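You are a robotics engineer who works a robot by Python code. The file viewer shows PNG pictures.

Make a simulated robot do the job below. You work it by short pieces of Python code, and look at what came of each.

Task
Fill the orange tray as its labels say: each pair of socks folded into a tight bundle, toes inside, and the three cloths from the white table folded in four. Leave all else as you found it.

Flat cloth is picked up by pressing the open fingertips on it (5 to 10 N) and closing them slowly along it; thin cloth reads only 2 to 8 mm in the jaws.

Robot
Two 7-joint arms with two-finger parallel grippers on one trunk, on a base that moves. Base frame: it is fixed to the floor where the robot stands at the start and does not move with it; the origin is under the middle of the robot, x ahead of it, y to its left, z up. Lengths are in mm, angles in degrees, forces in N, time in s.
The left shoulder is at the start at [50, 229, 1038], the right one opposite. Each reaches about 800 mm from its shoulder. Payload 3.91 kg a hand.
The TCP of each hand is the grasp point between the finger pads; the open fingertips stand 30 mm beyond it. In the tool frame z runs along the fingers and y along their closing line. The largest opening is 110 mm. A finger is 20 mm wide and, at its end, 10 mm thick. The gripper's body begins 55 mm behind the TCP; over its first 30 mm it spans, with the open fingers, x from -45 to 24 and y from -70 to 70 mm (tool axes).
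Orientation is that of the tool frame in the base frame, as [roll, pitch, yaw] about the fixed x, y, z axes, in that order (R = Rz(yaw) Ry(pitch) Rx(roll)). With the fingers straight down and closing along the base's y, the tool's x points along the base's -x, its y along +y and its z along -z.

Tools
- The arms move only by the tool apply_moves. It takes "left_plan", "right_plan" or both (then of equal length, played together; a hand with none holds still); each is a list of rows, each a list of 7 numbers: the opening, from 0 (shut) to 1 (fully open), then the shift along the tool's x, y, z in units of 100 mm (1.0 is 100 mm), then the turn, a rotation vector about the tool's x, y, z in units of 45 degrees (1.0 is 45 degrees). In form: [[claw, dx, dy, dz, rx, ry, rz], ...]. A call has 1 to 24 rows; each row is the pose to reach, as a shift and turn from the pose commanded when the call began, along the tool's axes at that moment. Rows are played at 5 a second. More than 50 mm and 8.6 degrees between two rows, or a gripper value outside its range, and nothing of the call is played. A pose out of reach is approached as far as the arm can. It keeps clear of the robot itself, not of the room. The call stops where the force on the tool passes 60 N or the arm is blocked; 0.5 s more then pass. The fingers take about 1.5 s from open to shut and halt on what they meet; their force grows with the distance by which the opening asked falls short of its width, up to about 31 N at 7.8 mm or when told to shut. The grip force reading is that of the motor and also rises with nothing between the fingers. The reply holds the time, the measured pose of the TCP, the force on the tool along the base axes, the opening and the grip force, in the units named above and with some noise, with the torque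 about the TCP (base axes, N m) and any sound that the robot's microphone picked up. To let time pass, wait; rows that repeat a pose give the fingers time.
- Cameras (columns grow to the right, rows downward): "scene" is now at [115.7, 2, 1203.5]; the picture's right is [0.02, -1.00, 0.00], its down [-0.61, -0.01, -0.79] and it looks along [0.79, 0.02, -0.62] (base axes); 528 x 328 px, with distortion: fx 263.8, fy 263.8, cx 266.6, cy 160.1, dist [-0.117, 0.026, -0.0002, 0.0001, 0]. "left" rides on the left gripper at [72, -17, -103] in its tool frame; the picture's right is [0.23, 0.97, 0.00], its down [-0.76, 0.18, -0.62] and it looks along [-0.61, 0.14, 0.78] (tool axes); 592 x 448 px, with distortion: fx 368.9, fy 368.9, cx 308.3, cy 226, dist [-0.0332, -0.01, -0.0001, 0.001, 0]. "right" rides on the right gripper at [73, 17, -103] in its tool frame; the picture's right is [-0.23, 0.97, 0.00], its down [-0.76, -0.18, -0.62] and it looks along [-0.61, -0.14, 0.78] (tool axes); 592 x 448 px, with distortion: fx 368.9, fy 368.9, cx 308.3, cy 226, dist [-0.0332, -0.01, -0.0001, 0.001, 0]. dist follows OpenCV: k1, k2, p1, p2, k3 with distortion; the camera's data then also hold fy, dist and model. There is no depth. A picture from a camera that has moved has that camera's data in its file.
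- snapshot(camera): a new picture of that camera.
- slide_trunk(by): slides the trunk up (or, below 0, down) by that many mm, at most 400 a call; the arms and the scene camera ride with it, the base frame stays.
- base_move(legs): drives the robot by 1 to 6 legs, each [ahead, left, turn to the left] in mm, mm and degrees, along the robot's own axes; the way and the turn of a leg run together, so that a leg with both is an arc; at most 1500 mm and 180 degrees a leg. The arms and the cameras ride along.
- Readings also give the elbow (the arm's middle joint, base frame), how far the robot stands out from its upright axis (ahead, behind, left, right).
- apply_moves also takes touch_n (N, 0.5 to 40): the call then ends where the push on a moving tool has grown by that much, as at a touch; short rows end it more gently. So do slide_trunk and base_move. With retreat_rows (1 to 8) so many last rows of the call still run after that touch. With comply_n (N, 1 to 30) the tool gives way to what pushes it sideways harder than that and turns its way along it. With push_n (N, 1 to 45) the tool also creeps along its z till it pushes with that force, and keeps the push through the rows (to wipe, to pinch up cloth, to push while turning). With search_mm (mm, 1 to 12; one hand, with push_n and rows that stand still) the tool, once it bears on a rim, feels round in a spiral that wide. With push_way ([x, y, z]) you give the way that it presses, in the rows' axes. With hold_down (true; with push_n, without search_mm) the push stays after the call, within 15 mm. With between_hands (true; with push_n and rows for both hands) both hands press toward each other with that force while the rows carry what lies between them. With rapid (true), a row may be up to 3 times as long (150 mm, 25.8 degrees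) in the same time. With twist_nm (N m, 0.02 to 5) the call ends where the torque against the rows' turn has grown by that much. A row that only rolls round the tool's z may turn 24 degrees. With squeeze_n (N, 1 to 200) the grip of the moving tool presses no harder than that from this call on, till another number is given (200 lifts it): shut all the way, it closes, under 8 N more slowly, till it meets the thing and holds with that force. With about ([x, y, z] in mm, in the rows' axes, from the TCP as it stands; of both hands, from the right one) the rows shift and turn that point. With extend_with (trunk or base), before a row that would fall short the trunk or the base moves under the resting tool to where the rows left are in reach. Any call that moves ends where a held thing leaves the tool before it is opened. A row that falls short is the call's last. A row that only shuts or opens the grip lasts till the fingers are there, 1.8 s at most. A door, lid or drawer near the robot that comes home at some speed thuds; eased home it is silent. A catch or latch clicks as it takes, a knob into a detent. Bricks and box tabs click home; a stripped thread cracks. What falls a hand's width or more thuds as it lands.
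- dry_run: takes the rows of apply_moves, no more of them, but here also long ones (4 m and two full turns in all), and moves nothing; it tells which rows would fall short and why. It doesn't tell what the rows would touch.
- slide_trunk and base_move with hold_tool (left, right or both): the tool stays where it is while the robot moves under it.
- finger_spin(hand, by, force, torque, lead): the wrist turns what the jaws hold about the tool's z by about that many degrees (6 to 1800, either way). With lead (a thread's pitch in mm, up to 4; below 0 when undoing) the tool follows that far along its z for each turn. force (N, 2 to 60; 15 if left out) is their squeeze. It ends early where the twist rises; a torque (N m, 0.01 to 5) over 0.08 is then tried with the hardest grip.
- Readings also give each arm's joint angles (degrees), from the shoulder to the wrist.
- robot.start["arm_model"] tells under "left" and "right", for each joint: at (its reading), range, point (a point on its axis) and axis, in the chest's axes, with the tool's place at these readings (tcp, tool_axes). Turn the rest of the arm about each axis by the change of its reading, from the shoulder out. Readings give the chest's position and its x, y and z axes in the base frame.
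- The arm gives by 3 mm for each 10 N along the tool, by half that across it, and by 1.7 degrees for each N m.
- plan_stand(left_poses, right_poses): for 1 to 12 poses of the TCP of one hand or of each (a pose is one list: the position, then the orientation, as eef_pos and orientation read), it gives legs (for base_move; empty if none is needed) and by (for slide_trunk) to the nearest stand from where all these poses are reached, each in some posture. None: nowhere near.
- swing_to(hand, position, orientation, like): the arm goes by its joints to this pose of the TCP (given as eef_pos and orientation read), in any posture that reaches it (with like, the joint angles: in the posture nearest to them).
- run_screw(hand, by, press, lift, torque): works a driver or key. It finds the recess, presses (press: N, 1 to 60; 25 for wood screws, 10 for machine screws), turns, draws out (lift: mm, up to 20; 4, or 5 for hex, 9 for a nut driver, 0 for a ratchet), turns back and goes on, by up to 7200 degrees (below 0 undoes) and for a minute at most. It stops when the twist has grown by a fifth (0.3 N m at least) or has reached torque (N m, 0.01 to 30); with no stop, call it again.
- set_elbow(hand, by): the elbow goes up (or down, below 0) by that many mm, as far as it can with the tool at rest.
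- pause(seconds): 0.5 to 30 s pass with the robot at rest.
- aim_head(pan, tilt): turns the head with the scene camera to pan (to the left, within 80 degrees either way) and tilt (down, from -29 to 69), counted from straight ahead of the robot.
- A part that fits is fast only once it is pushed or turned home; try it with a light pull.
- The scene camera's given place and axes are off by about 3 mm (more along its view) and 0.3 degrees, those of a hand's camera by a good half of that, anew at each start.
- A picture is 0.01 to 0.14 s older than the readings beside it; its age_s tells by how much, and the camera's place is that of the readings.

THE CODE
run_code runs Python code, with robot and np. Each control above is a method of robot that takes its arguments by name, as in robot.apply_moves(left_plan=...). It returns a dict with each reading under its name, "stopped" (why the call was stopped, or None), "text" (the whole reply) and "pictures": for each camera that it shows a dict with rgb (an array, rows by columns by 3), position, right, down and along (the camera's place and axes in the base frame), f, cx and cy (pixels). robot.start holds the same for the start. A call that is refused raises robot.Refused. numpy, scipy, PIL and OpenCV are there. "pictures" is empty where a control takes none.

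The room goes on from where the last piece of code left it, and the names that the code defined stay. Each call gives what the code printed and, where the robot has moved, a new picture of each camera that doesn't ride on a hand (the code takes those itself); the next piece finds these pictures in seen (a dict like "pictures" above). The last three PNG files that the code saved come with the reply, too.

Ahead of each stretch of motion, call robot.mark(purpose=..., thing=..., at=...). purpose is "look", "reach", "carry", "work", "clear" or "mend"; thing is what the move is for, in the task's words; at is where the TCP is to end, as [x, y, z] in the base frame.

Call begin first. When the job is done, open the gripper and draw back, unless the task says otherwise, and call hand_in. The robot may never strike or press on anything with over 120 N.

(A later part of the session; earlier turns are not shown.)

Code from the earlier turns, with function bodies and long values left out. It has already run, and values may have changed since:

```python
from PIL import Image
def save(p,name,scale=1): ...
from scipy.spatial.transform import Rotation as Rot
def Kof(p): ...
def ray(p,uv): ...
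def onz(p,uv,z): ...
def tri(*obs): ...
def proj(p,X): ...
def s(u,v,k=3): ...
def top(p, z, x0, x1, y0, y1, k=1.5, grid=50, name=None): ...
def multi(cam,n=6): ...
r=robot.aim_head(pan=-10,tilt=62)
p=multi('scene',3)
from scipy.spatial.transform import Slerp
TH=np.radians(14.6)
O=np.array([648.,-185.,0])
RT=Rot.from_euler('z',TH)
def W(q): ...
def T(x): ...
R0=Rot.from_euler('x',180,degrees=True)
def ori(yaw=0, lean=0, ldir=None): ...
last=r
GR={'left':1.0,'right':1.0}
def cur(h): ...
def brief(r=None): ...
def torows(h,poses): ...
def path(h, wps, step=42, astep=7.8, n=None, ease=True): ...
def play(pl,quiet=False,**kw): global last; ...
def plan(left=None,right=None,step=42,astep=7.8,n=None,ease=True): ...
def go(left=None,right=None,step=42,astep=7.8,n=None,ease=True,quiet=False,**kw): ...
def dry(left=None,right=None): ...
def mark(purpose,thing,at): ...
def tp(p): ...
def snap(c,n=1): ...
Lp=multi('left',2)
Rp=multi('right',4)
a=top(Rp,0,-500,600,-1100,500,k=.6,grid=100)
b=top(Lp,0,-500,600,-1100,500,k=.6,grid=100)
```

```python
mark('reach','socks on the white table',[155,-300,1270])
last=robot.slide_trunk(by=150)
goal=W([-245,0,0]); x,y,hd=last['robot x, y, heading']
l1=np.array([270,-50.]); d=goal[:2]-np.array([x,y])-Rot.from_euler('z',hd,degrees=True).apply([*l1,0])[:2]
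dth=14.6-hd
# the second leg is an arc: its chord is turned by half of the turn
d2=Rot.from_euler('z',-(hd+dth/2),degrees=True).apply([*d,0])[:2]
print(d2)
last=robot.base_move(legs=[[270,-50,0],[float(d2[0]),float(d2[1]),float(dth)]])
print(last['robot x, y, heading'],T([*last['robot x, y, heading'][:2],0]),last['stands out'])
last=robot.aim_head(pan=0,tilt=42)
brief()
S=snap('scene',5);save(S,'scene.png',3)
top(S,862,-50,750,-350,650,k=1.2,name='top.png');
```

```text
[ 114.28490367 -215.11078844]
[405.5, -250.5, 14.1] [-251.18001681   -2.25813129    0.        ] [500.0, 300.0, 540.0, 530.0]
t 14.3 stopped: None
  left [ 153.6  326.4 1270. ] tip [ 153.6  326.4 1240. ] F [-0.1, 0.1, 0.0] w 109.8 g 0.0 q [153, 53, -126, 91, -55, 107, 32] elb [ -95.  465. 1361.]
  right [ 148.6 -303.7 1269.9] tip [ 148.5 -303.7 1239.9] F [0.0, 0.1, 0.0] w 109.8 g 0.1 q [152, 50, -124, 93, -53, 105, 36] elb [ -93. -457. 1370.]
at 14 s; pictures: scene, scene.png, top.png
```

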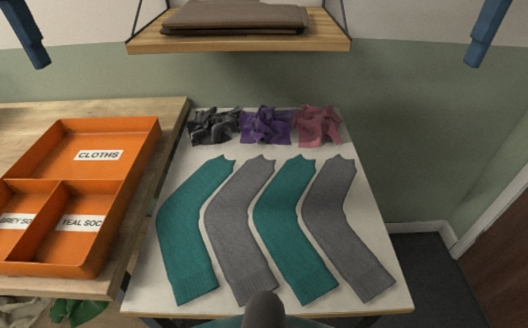

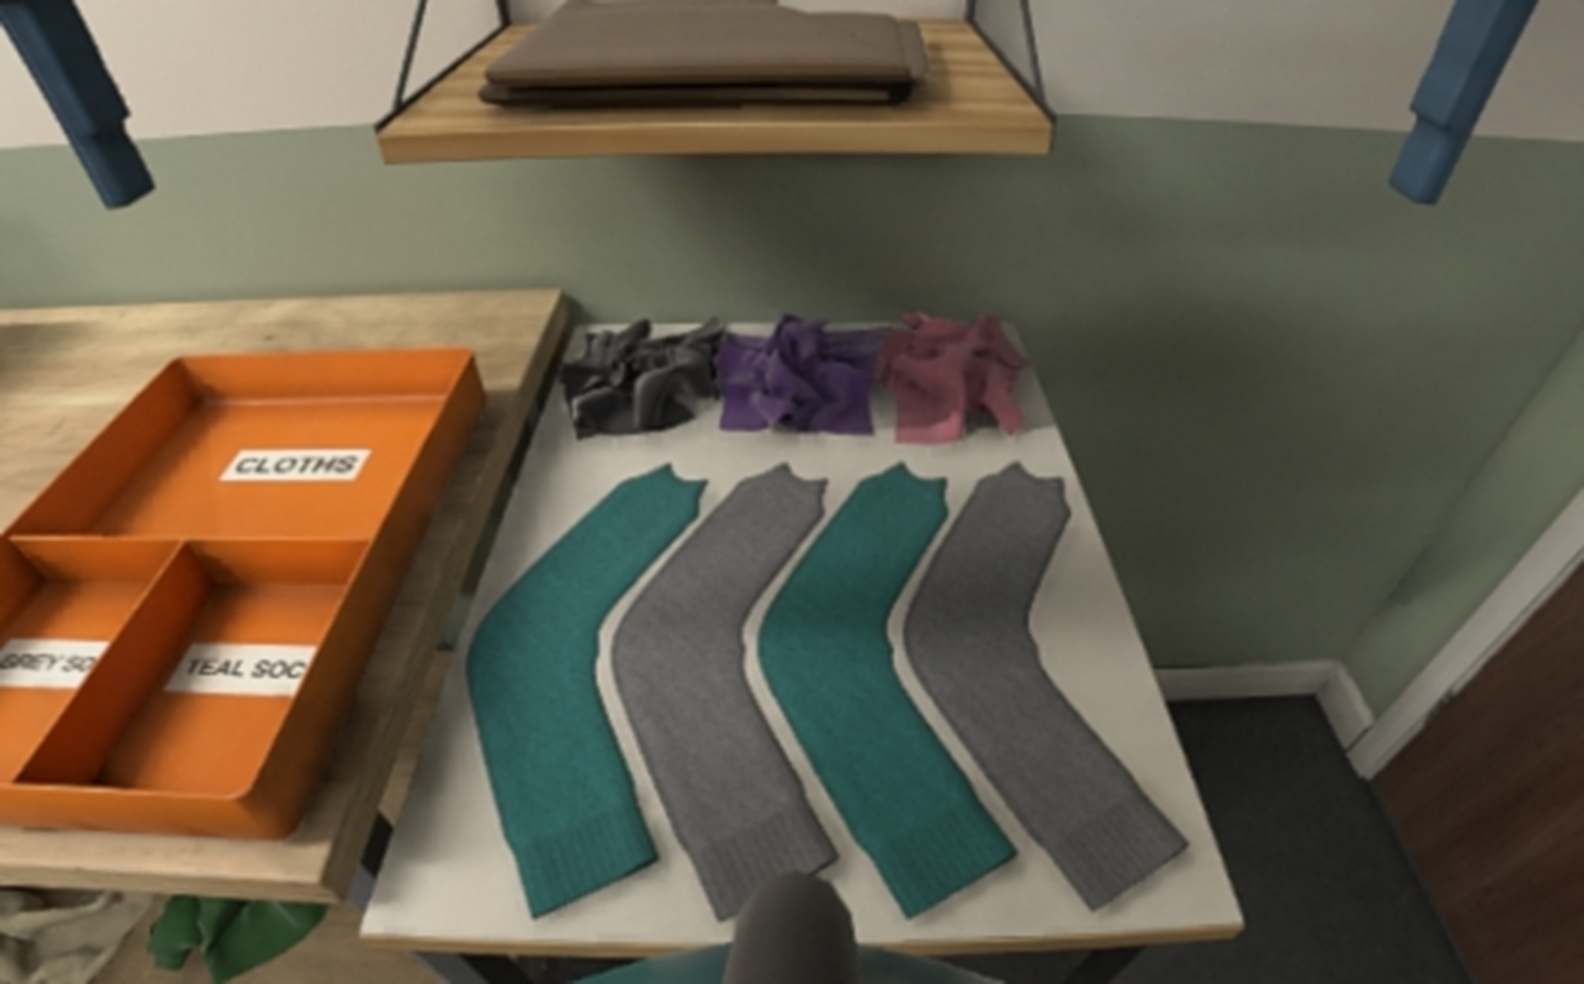

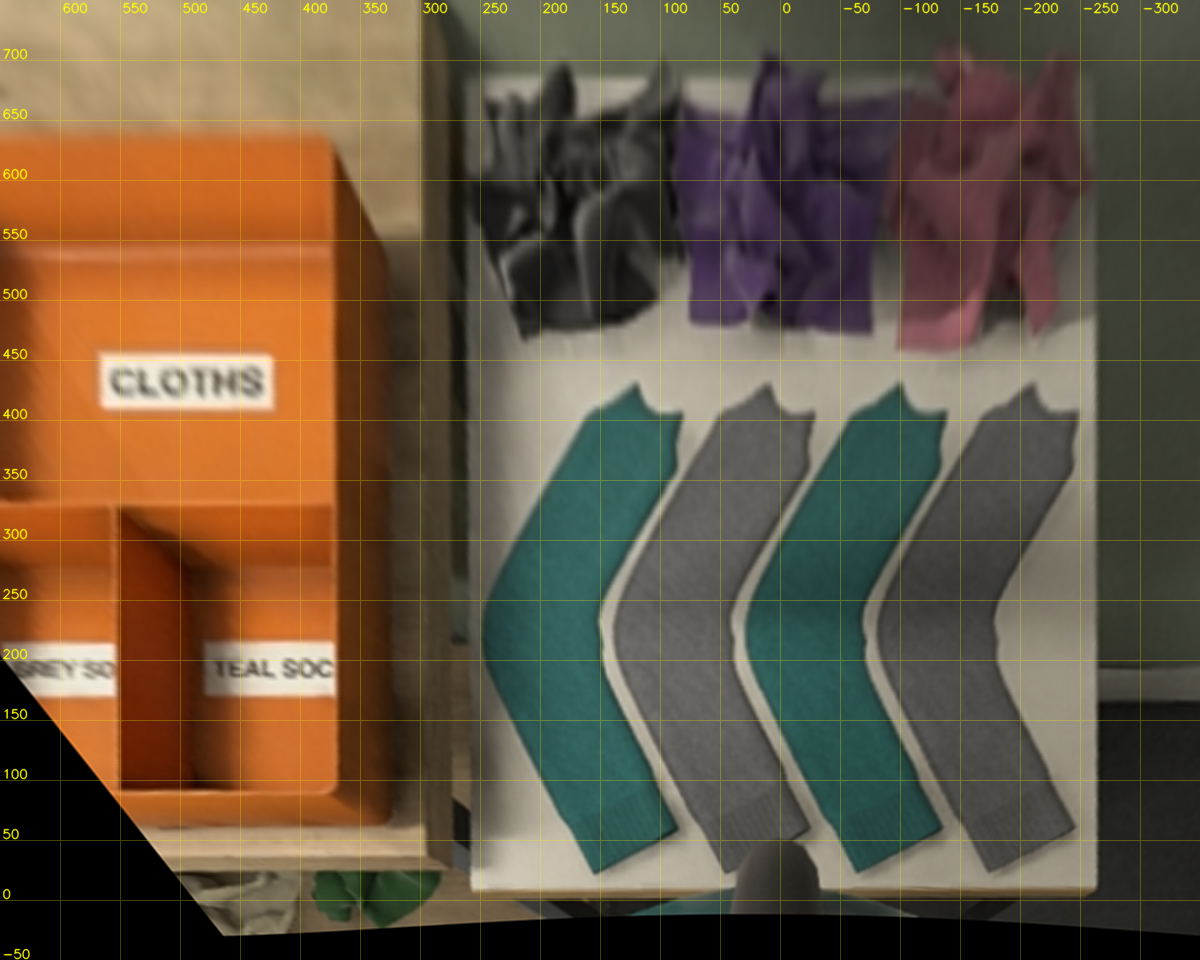

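```python
def onu(p,uv,u):
    o,d=ray(p,uv); return o+d*(u-o[0])/d[0]
print(S['position'])
bl=onu(S,s(497,27),705);br=onu(S,s(975,22),705);print(bl,br)
print(onz(S,s(378,128),bl[2]),onz(S,s(1054,120),bl[2]))
Lp=snap('left',2);Rp=snap('right',4)
save(Lp,'left.png',2);save(Rp,'right.png',2)
top(S,866,0,470,-280,280,k=2.2,name='top.png');
```

```text
[-1.36248575e+02 -9.87806173e-01  1.34700000e+03]
[ 705.          289.2453689  1188.60207222] [ 705.         -176.04111033 1187.94833996]
[ 395.20707999  277.77088916 1188.60207222] [ 393.09721117 -171.00653618 1188.60207222]
at 14 s; pictures: left.png, right.png, top.png
```

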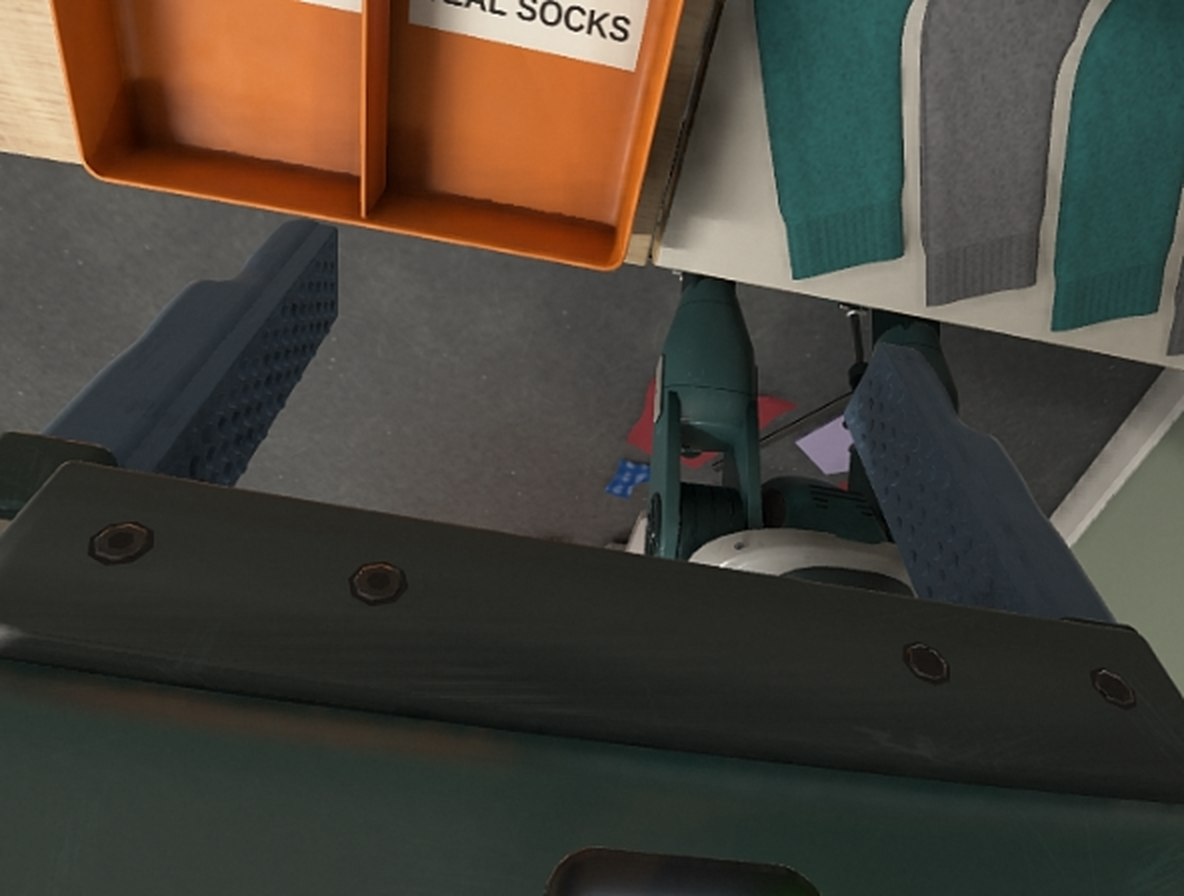

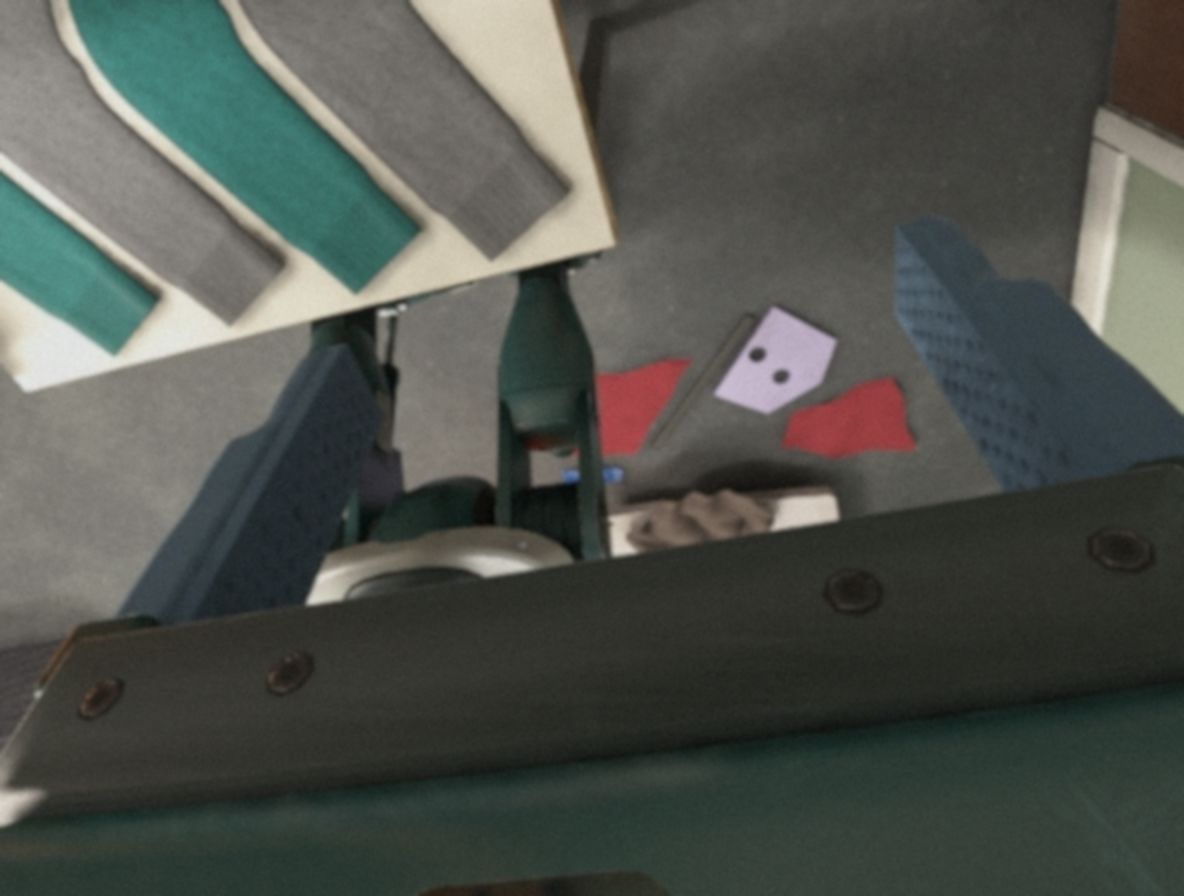

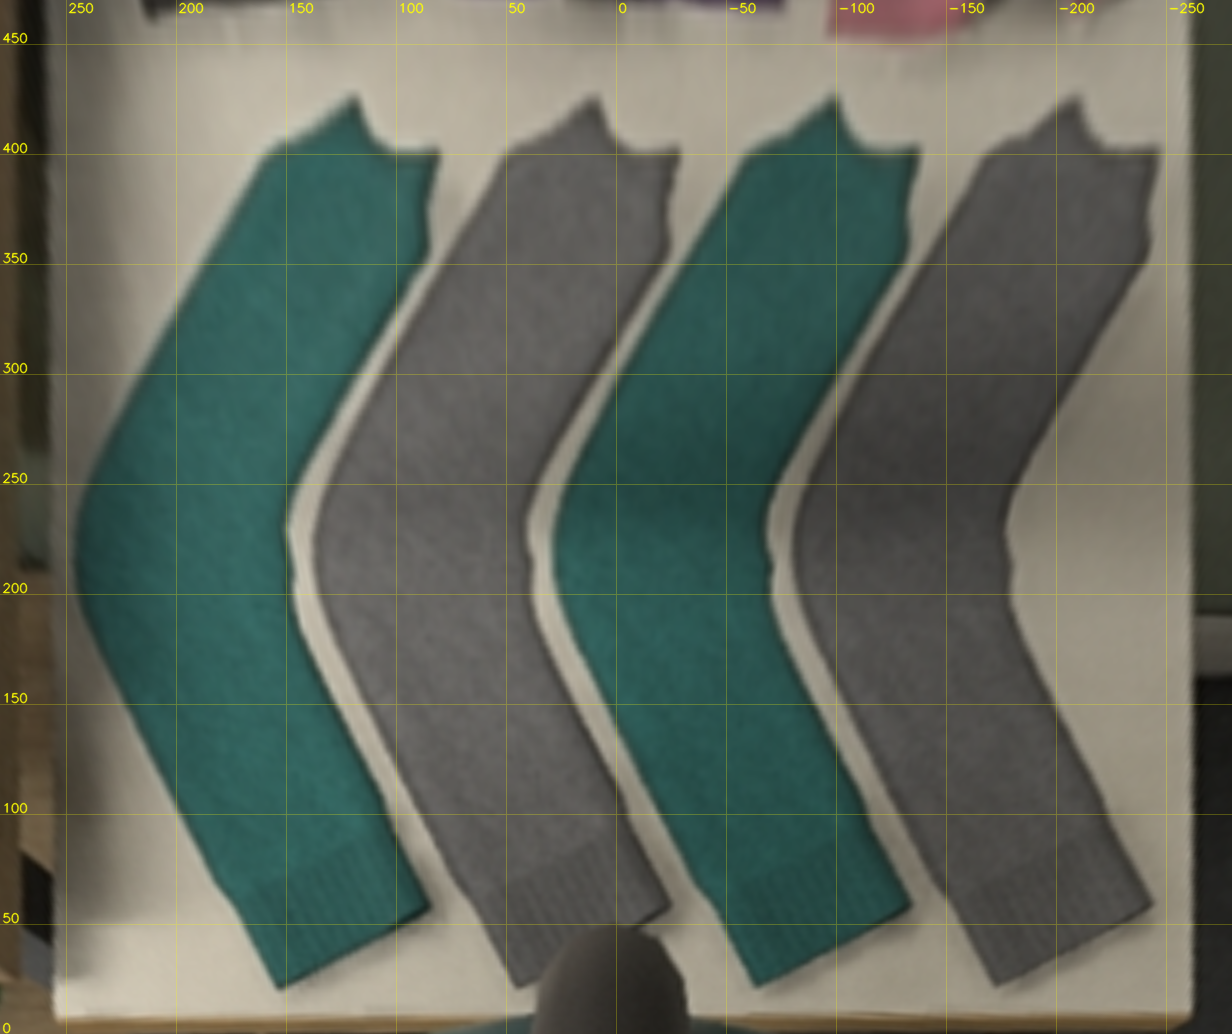

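```python
print('cuff corner',tri((S,s(533,918)),(Lp,s(793,279,2)),(Rp,s(115,354,2))))
print('cuff corner',tri((S,s(909,918)),(Lp,s(1053,331,2)),(Rp,s(357,293,2))))
print('table FL',tri((S,s(362,932)),(Lp,s(655,264,2)),(Rp,s(25,390,2))))
print('tray FR',tri((S,s(250,793)),(Lp,s(620,266,2))))
print('bench back',onz(S,s(560,290),900))
ZT=862.
BOX={'shelf':([392,-175,1163],[720,282,1260]),'tray':([35,290,860],[470,595,964]),'bench':([15,268,800],[700,1500,901]),'wall':([695,-1000,0],[800,1500,2000])}
def boxd(x,b):
    lo,hi=np.array(b[0]),np.array(b[1]); return np.linalg.norm(np.maximum(0,np.maximum(lo-x,x-hi)))
def spheres(h,q,R):
    sy=-17 if h=='left' else 17
    Ls=[([72,sy,-103],28),([0,0,-190],52),([0,0,-140],48),([-10,50,-72],32),([-10,-50,-72],32),([0,40,-110],38),([0,-40,-110],38)]
    return [(q+R.apply(c),r) for c,r in Ls]
def clear(pl,skip=()):
    out={}
    n=len(next(iter(pl.values())))
    for i in range(n):
        sp={h:spheres(h,*(pl[h][i][:2] if h in pl else cur(h))) for h in ('left','right')}
        for h in pl:
            for nm,b in BOX.items():
                d=min(boxd(c,b)-r for c,r in sp[h]); k=h[0]+':'+nm
                if d<out.get(k,(1e9,))[0]: out[k]=(round(d),i)
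            d=min(c[2]-r-ZT for c,r in sp[h]);k=h[0]+':table'
            if d<out.get(k,(1e9,))[0]: out[k]=(round(d),i)
        d=min(np.linalg.norm(a-b)-ra-rb for a,ra in sp['left'] for b,rb in sp['right'])
        if d<out.get('hands',(1e9,))[0]: out['hands']=(round(d),i)
    return {k:v for k,v in out.items() if v[0]<70}
def tipoff(R):
    xz=R.apply([1,0,0])[2]
    return R.apply([-8*np.clip(xz/0.2,-1,1),0,30])
def at(u,v,hgt,R,g=None):   # pose whose lowest fingertip edge is hgt over the table at (u,v)
    return (np.array([u,v,ZT+hgt])-tipoff(R),R,g)
def tip(h):
    q,R=cur(h); t=q+tipoff(R); t[2]-=ZT; return t
RL=ori(-66,30);RR=ori(-8,30)
wl=[at(90,130,170,ori(-45,20),.6),at(72,38,25,RL,.42)]
wr=[at(270,-120,140,ori(-5,28),.6),at(372,27,25,RR,.42)]
print(clear(plan(wl,wr)))
dry(wl+[at(72,38,120,RL),at(72,-180,20,RL)],wr+[at(372,27,120,RR),at(372,-191,20,RR)])
```

```text
cuff corner (array([ 19.7, 156.1, 857. ]), [3.4, 2.9, 2.5])
cuff corner (array([ 21.9, -65.7, 856.3]), [2.6, 1.8, 3.1])
table FL (array([  7.8, 260.2, 854.9]), [3.6, 3.6, 2.0])
tray FR (array([ 45.4, 296.6, 958.6]), [3.1, 3.1])
bench back [701.71430251 277.90006266 900.        ]
{'r:shelf': (65, 10)}
every row is in reach
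at 14 s; pictures: scene
```

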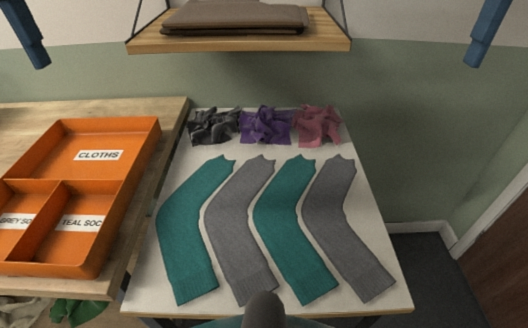

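```python
mark('reach','left grey sock',wr[-1][0])
go(wl,wr)
Lp=snap('left',2);Rp=snap('right',4);S=snap('scene',3)
save(Lp,'left.png',2);save(Rp,'right.png',2);save(S,'scene.png',2)
```

```text
t 17.6 stopped: None
  left [ 68.4  44.6 917. ] tip [ 74.4  30.8 891. ] F [0.1, 0.1, -0.2] w 47.9 g 0.2 q [101, 36, -127, 135, -133, 40, 52] elb [  62.  395. 1224.]
  right [363.5  28.  916.4] tip [378.4  25.9 890.5] F [0.9, -0.1, 0.2] w 45.2 g 0.0 q [96, -7, -125, 58, -98, 55, 82] elb [ 105. -177. 1207.]
  >> left joints allow a turn about the tool's z of: [260.0, -200.0]
  >> right joints allow a turn about the tool's z of: [90.0, -250.0]
at 18 s; pictures: scene, left.png, right.png, scene.png
```

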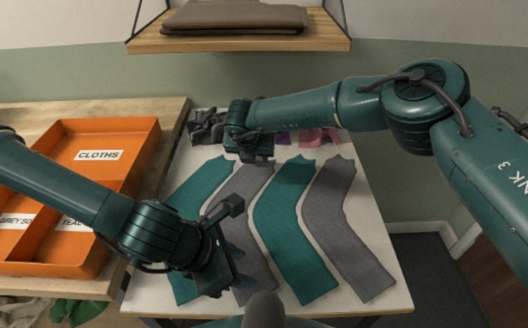

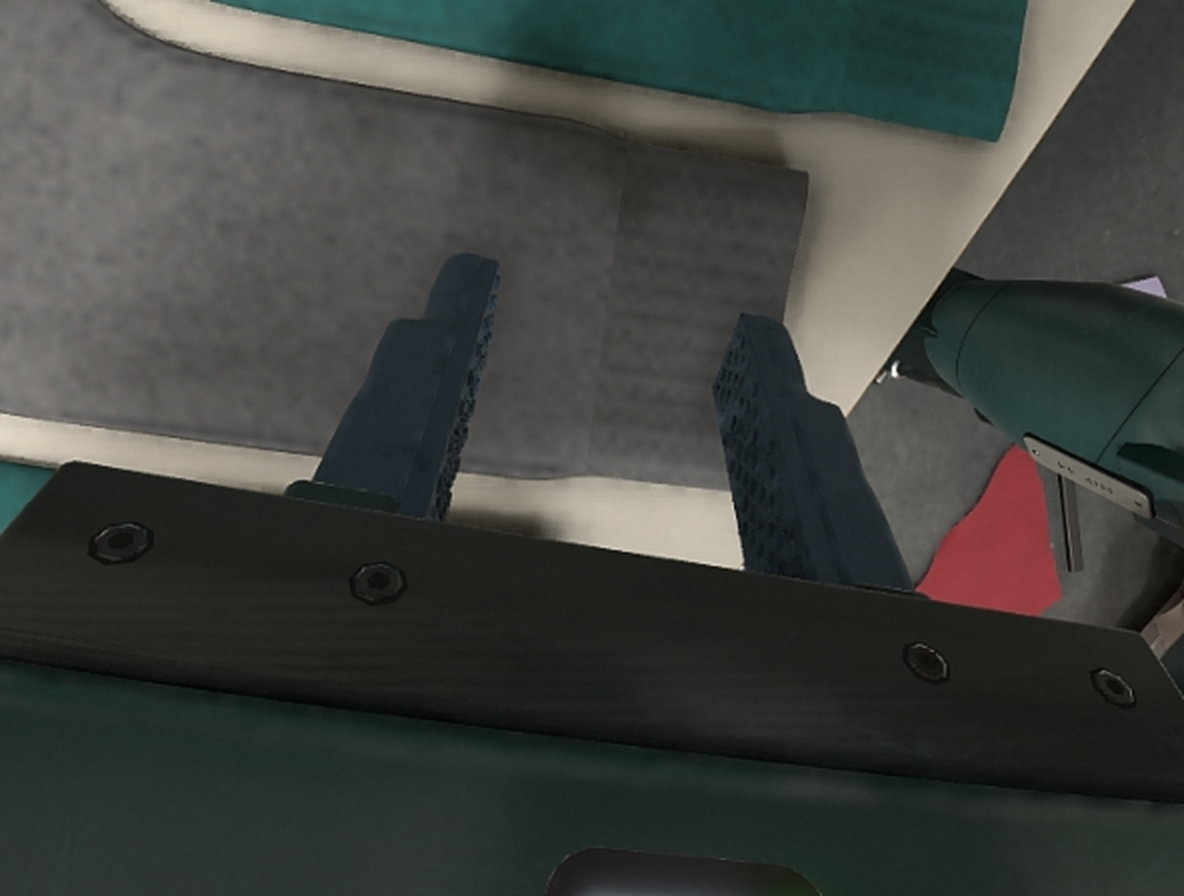

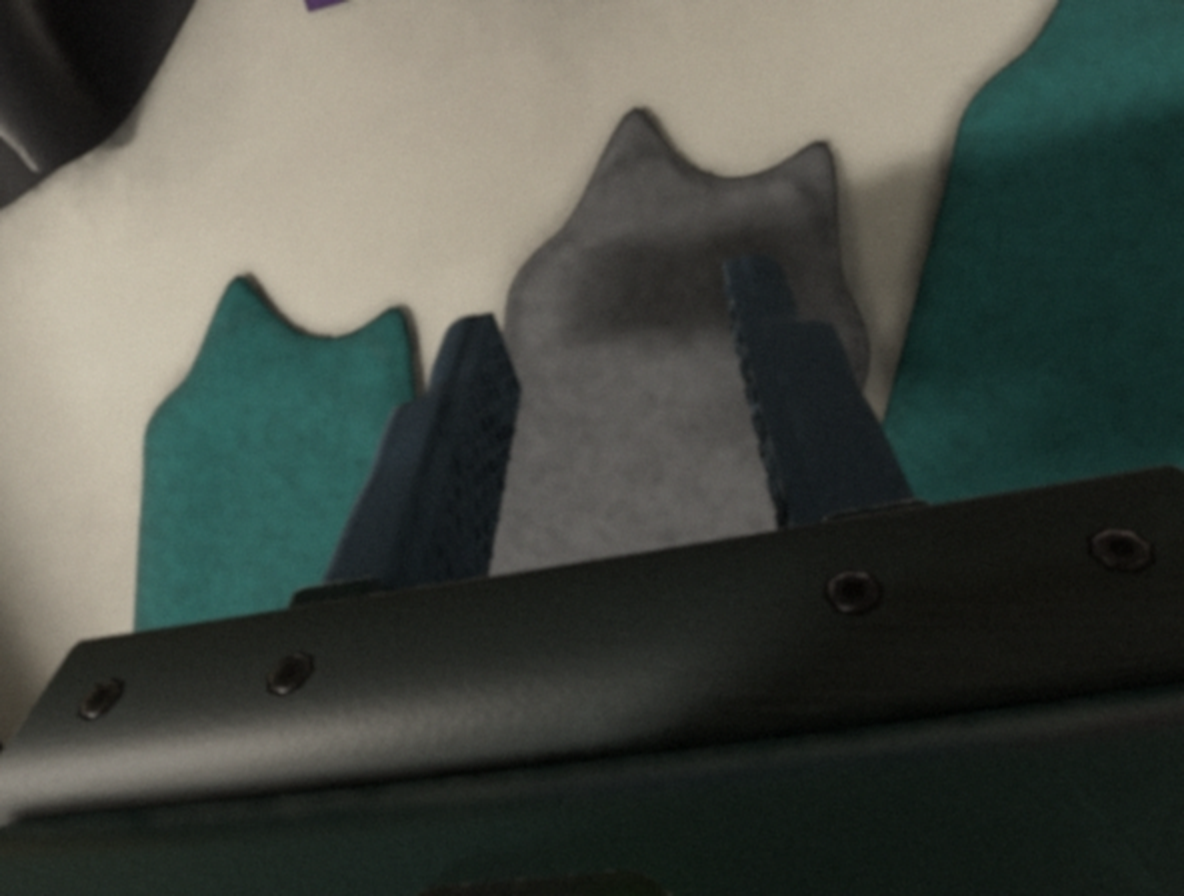

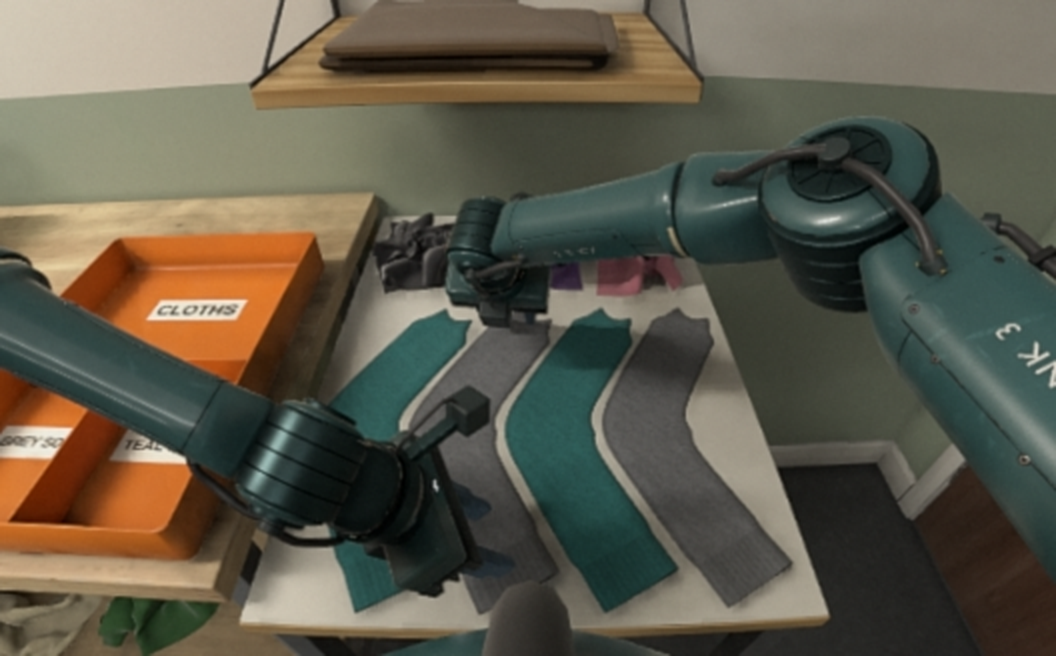

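```python
def down(hs,hgt=-12,tn=3,**kw):
    w={}
    for h in hs:
        t=tip(h); w[h]=[at(t[0],t[1],hgt,cur(h)[1])]
    return go(**w,step=5,ease=False,touch_n=tn,**kw)
def pway(h):
    return [float(x) for x in cur(h)[1].inv().apply([0,0,-1])]
def press(hs,F=7,n=4,gs=None,**kw):
    global last
    a={h+'_plan':[[float(GR[h] if gs is None else (gs[i]*GR[h])),0,0,0,0,0,0] for i in range(n if gs is None else len(gs))] for h in hs}
    last=robot.apply_moves(**a,push_n=F,push_way=pway(hs[0]),**kw)
    if gs is not None:
        for h in hs: GR[h]*=gs[-1]
    brief()
B=['left','right']
down(B); print(tip('left'),tip('right'))
press(B); print(tip('left'),tip('right'))
```

```text
t 19.6 stopped: stopped in row 7 (right hand): the force on the tool changed by as much as was asked; the commanded pose now lies on the row's line, as far along as the tool got
  left [ 68.5  45.1 892.6] tip [ 74.6  31.3 866.7] F [0.3, 0.1, 0.7] w 43.7 g 0.1 q [93, 37, -125, 133, -137, 42, 50] elb [  62.  400. 1190.]
  right [364.2  28.4 892.6] tip [379.2  26.3 866.7] F [0.6, 0.0, 1.6] w 45.2 g 0.0 q [91, -7, -123, 55, -102, 55, 82] elb [ 105. -176. 1183.]
  >> left joints allow a turn about the tool's z of: [260.0, -200.0]
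  >> right joints allow a turn about the tool's z of: [90.0, -250.0]
  >> stopped in row 7 (right hand): the force on the tool changed by as much as was asked; the commanded pose now lies on the row's line, as far along as the tool got
[71.81203149 37.57179182  0.66191249] [372.31343322  27.23249328   0.64763586]
t 20.5 stopped: None
  left [ 68.2  45.1 892.2] tip [ 74.4  31.2 866.4] F [0.3, 1.0, 6.9] w 46.4 g 0.0 q [93, 37, -124, 133, -138, 42, 50] elb [  61.  401. 1189.]
  right [364.   28.4 892.2] tip [379.1  26.2 866.4] F [0.4, 0.2, 7.6] w 45.2 g 0.3 q [91, -8, -123, 55, -102, 55, 82] elb [ 104. -175. 1182.]
  >> left joints allow a turn about the tool's z of: [260.0, -200.0]
  >> right joints allow a turn about the tool's z of: [90.0, -250.0]
[71.62130483 37.49160804  0.29097576] [3.72249915e+02 2.71645963e+01 2.90857653e-01]
at 21 s; pictures: scene
```

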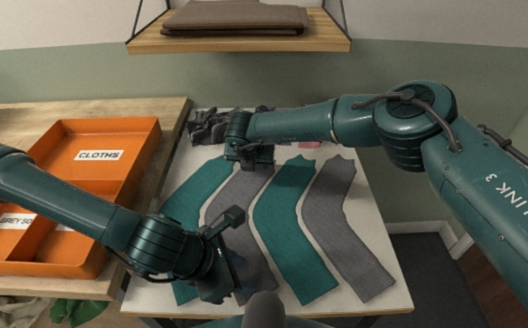

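```python
press(B,gs=[.85,.7,.55,.4,.25,.1,0,0])
def look(hs=B,sc=True):
    global Lp,Rp,S
    ims=[]
    if 'left' in hs: Lp=snap('left',2); ims.append(Lp['rgb'])
    if 'right' in hs: Rp=snap('right',4); ims.append(Rp['rgb'])
    if ims:
        im=Image.fromarray(np.hstack(ims)); k=2 if len(ims)==1 else 1.35
        im.resize((int(im.width*k),int(im.height*k)),Image.LANCZOS).save('hands.png')
    S=snap('scene',4)
    if sc: save(S,'scene.png',2.5)
look(sc=False)
```

```text
t 28.4 stopped: None
  left [ 68.   44.9 892.1] tip [ 74.1  31.  866.2] F [0.6, -0.2, 8.7] w 3.4 g 31.1 q [92, 37, -124, 133, -137, 42, 50] elb [  61.  402. 1188.]
  right [363.7  28.3 892.2] tip [378.7  26.1 866.3] F [0.7, -0.4, 6.3] w 4.6 g 3.0 q [91, -8, -123, 55, -102, 55, 83] elb [ 104. -175. 1182.]
  >> left joints allow a turn about the tool's z of: [260.0, -200.0]
  >> right joints allow a turn about the tool's z of: [90.0, -250.0]
at 28 s; pictures: scene, hands.png
```

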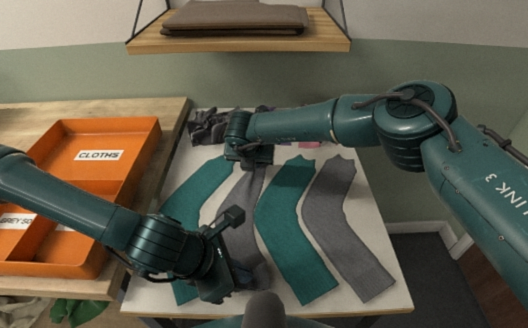

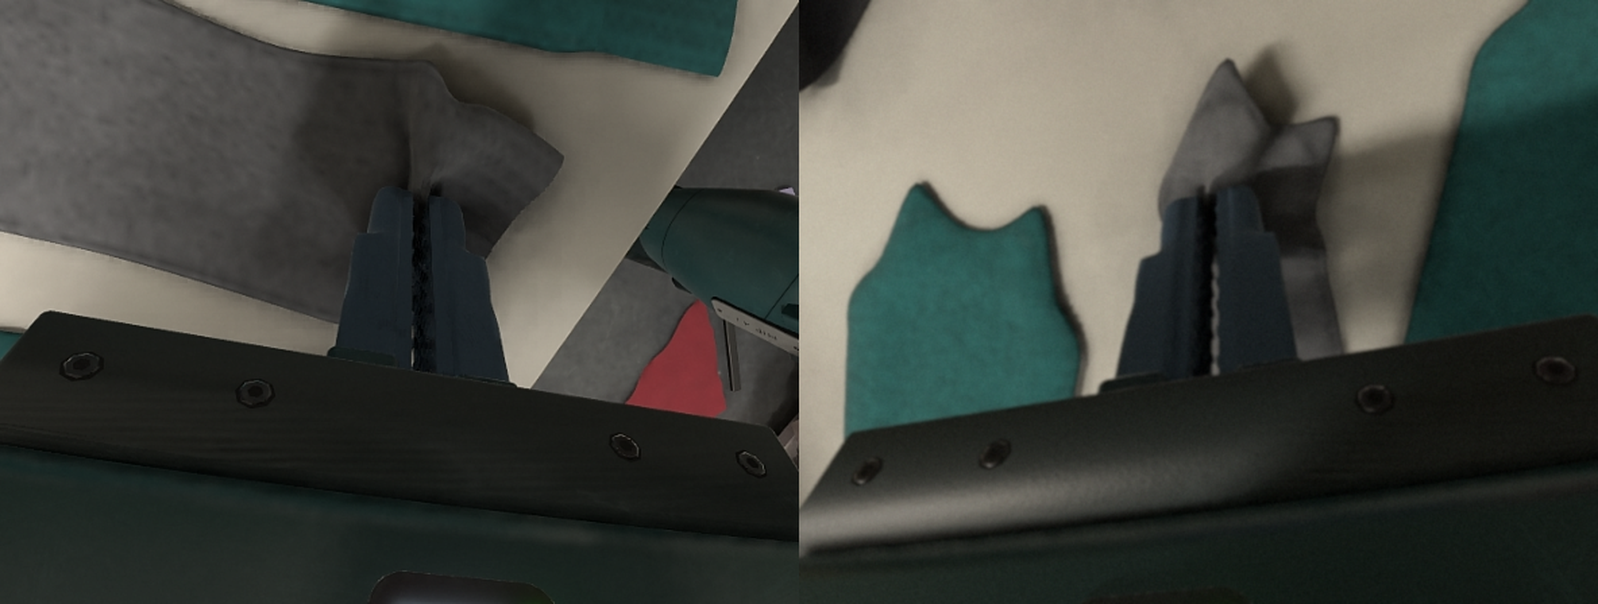

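```python
wl=[at(68,38,100,RL),at(68,-20,122,RL),at(68,-110,122,RL)]
wr=[at(366,27,100,RR),at(366,-31,122,RR),at(366,-121,122,RR)]
print(clear(plan(wl,wr)))
mark('carry','grey sock onto its mate',at(372,-191,12,RR)[0])
go(wl[:1],wr[:1],step=25)
look()
```

```text
{'r:shelf': (7, 6)}
t 29.9 stopped: None
  left [ 65.3  45.6 988.6] tip [ 71.4  31.9 962.6] F [0.3, 0.2, -0.4] w 3.0 g 31.1 q [110, 40, -119, 140, -114, 44, 44] elb [  42.  411. 1265.]
  right [358.4  28.1 988.6] tip [373.2  26.  962.5] F [0.6, -0.1, -0.2] w 2.7 g 30.7 q [102, -3, -117, 63, -97, 63, 80] elb [ 103. -196. 1242.]
  >> left joints allow a turn about the tool's z of: [260.0, -140.0]
  >> right joints allow a turn about the tool's z of: [90.0, -250.0]
at 31 s; pictures: scene, hands.png, scene.png
```

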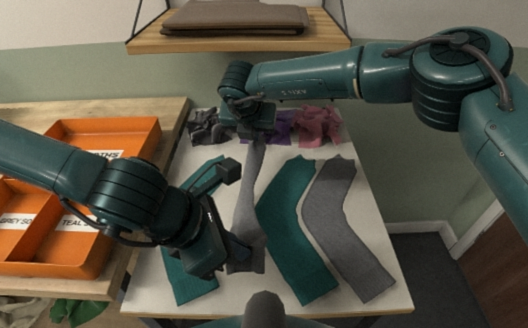

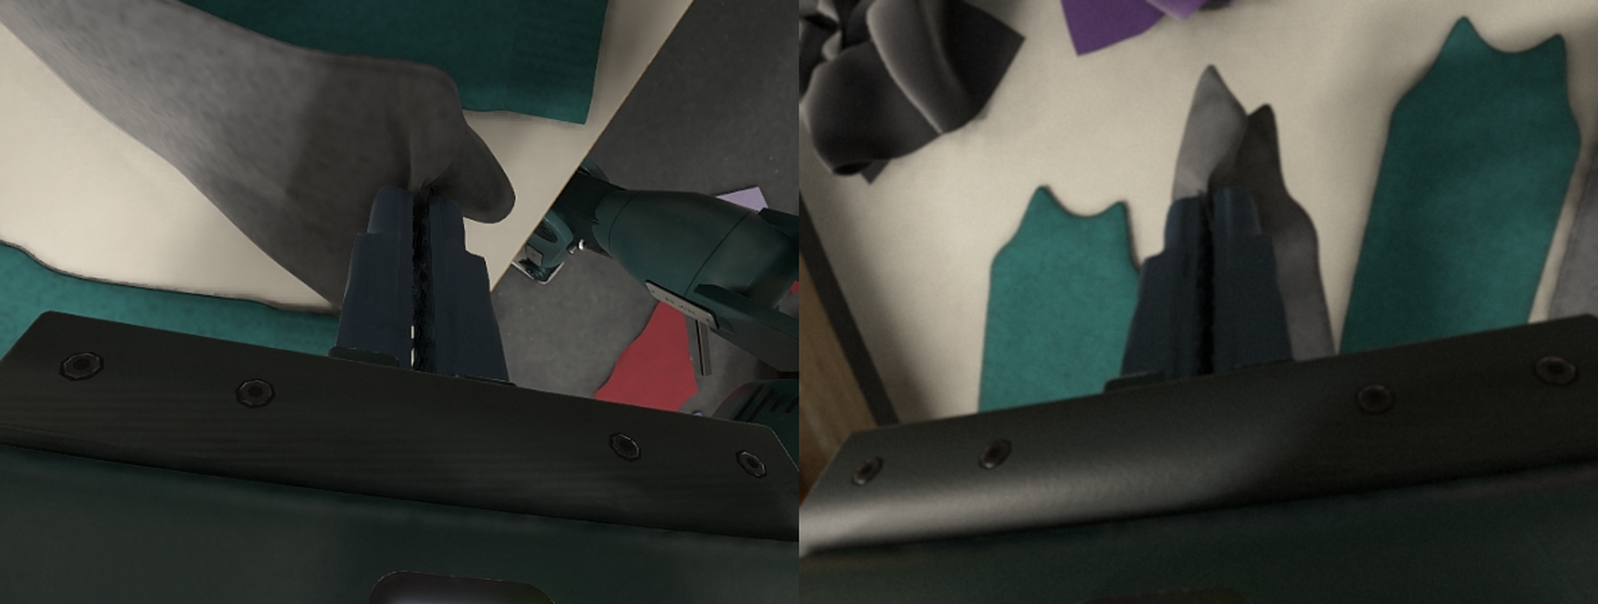

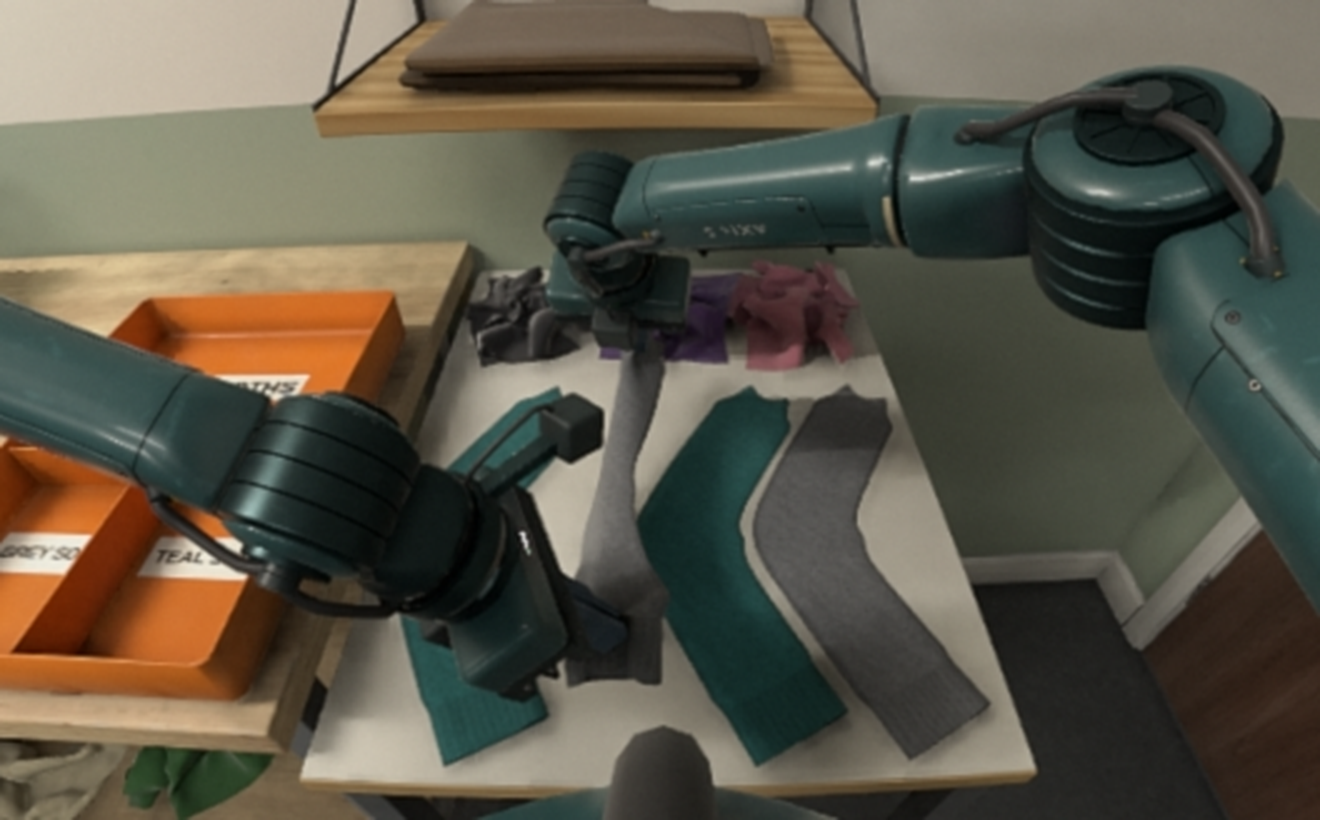

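```python
def two(seq,pl,pr,Rl,Rr):
    return [at(pl[0]+a,pl[1]+b,c,Rl) for a,b,c in seq],[at(pr[0]+a,pr[1]+b,c,Rr) for a,b,c in seq]
seq=[(-20,-15,128),(-20,-105,128),(-6,-132,104),(0,-165,84),(0,-196,52),(0,-214,22)]
wl,wr=two(seq,(70,38),(372,27),RL,RR)
print(clear(plan(wl,wr)))
go(wl,wr,step=22)
look()
```

```text
{'r:shelf': (15, 1)}
t 34.0 stopped: None
  left [  67.3 -168.4  913.5] tip [  73.4 -182.   887.5] F [0.4, 0.2, 0.0] w 3.0 g 30.9 q [96, -6, -115, 106, -121, 46, 62] elb [ 108.  176. 1209.]
  right [ 364.3 -185.8  913.2] tip [ 379.2 -187.8  887.2] F [0.8, 0.2, 0.0] w 2.7 g 31.0 q [98, 28, -123, 82, -111, 49, 76] elb [  79. -360. 1215.]
  >> left joints allow a turn about the tool's z of: [100.0, -160.0]
  >> right joints allow a turn about the tool's z of: [100.0, -250.0]
at 34 s; pictures: scene, hands.png, scene.png
```

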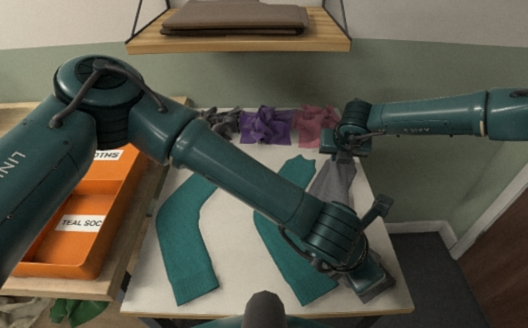

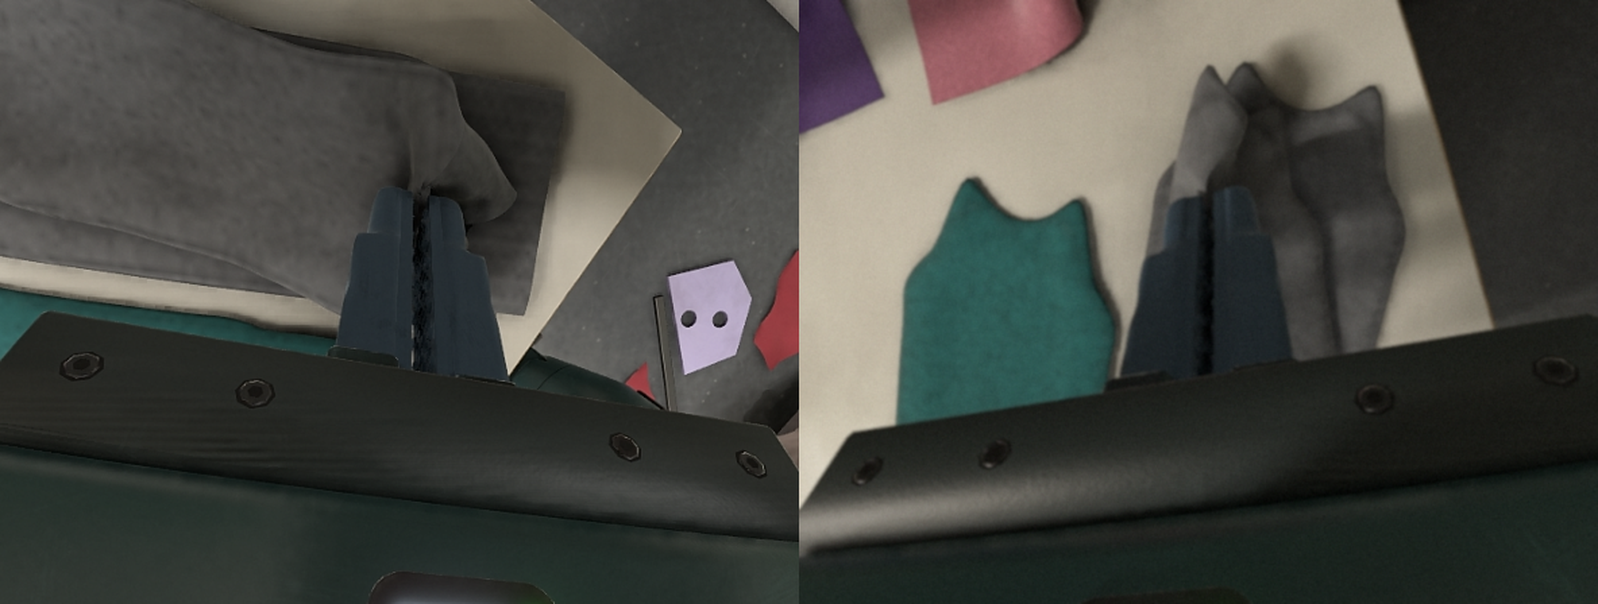

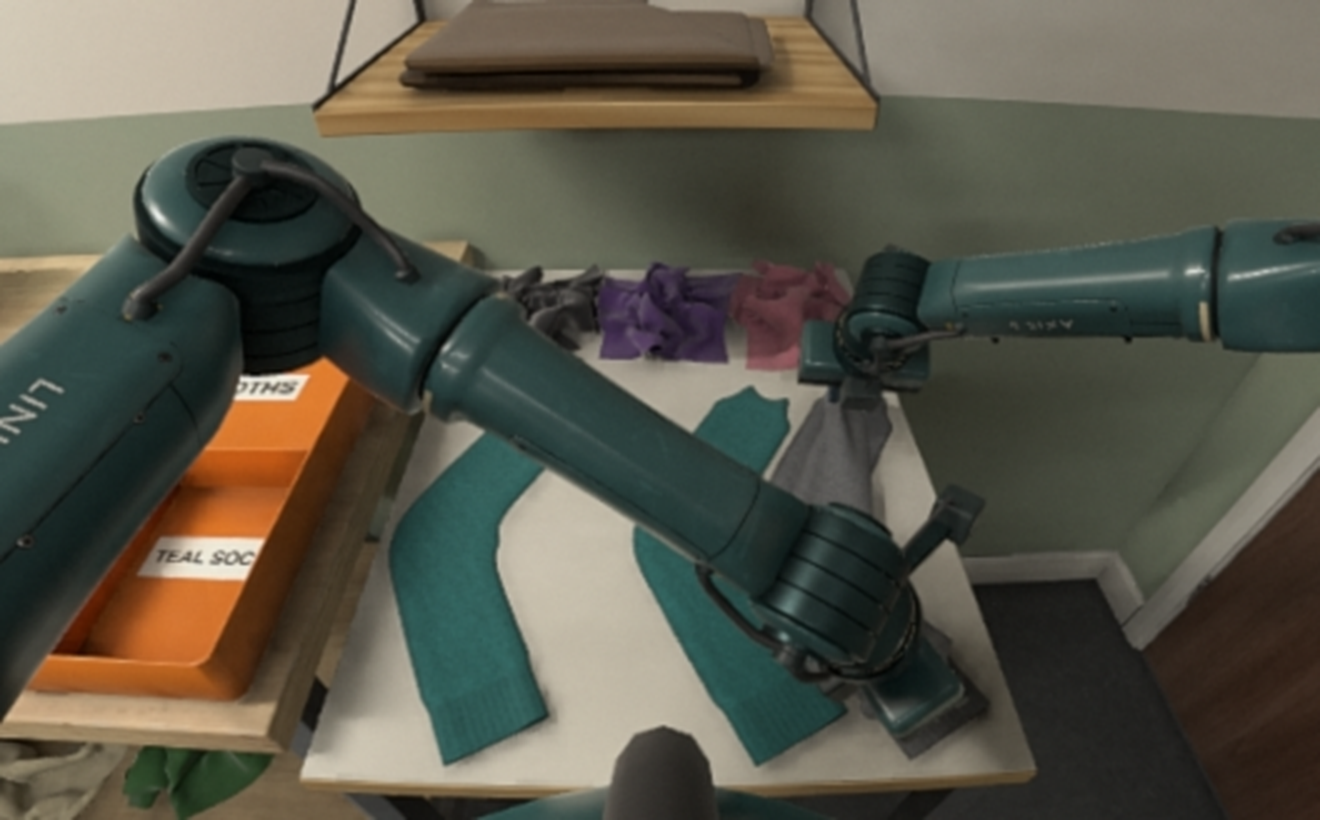

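```python
go([at(71,-181,7,RL)],[at(373,-193,7,RR)],step=12,quiet=True)
mark('clear','grey sock',at(373,-193,7,RR)[0])
go([(None,None,.42)],[(None,None,.42)],n=1,quiet=True)
mark('reach','right teal sock',at(372,-82,30,RR)[0])
go([at(71,-175,55,RL),at(72,-100,60,RL),at(72,-71,35,RL)],[at(372,-187,55,RR),at(372,-110,60,RR),at(372,-82,35,RR)],step=35)
look()
```

```text
t 41.8 stopped: None
  left [ 68.4 -63.2 926.5] tip [ 74.4 -76.8 900.5] F [0.0, 0.1, -0.2] w 46.7 g 0.1 q [99, 14, -118, 124, -127, 45, 62] elb [ 107.  281. 1227.]
  right [364.5 -80.8 927.1] tip [379.4 -82.9 901.1] F [1.0, 0.1, 0.1] w 46.0 g 0.1 q [97, 13, -120, 75, -108, 56, 82] elb [ 104. -285. 1216.]
  >> left joints allow a turn about the tool's z of: [300.0, -180.0]
  >> right joints allow a turn about the tool's z of: [100.0, -250.0]
at 42 s; pictures: scene, hands.png, scene.png
```

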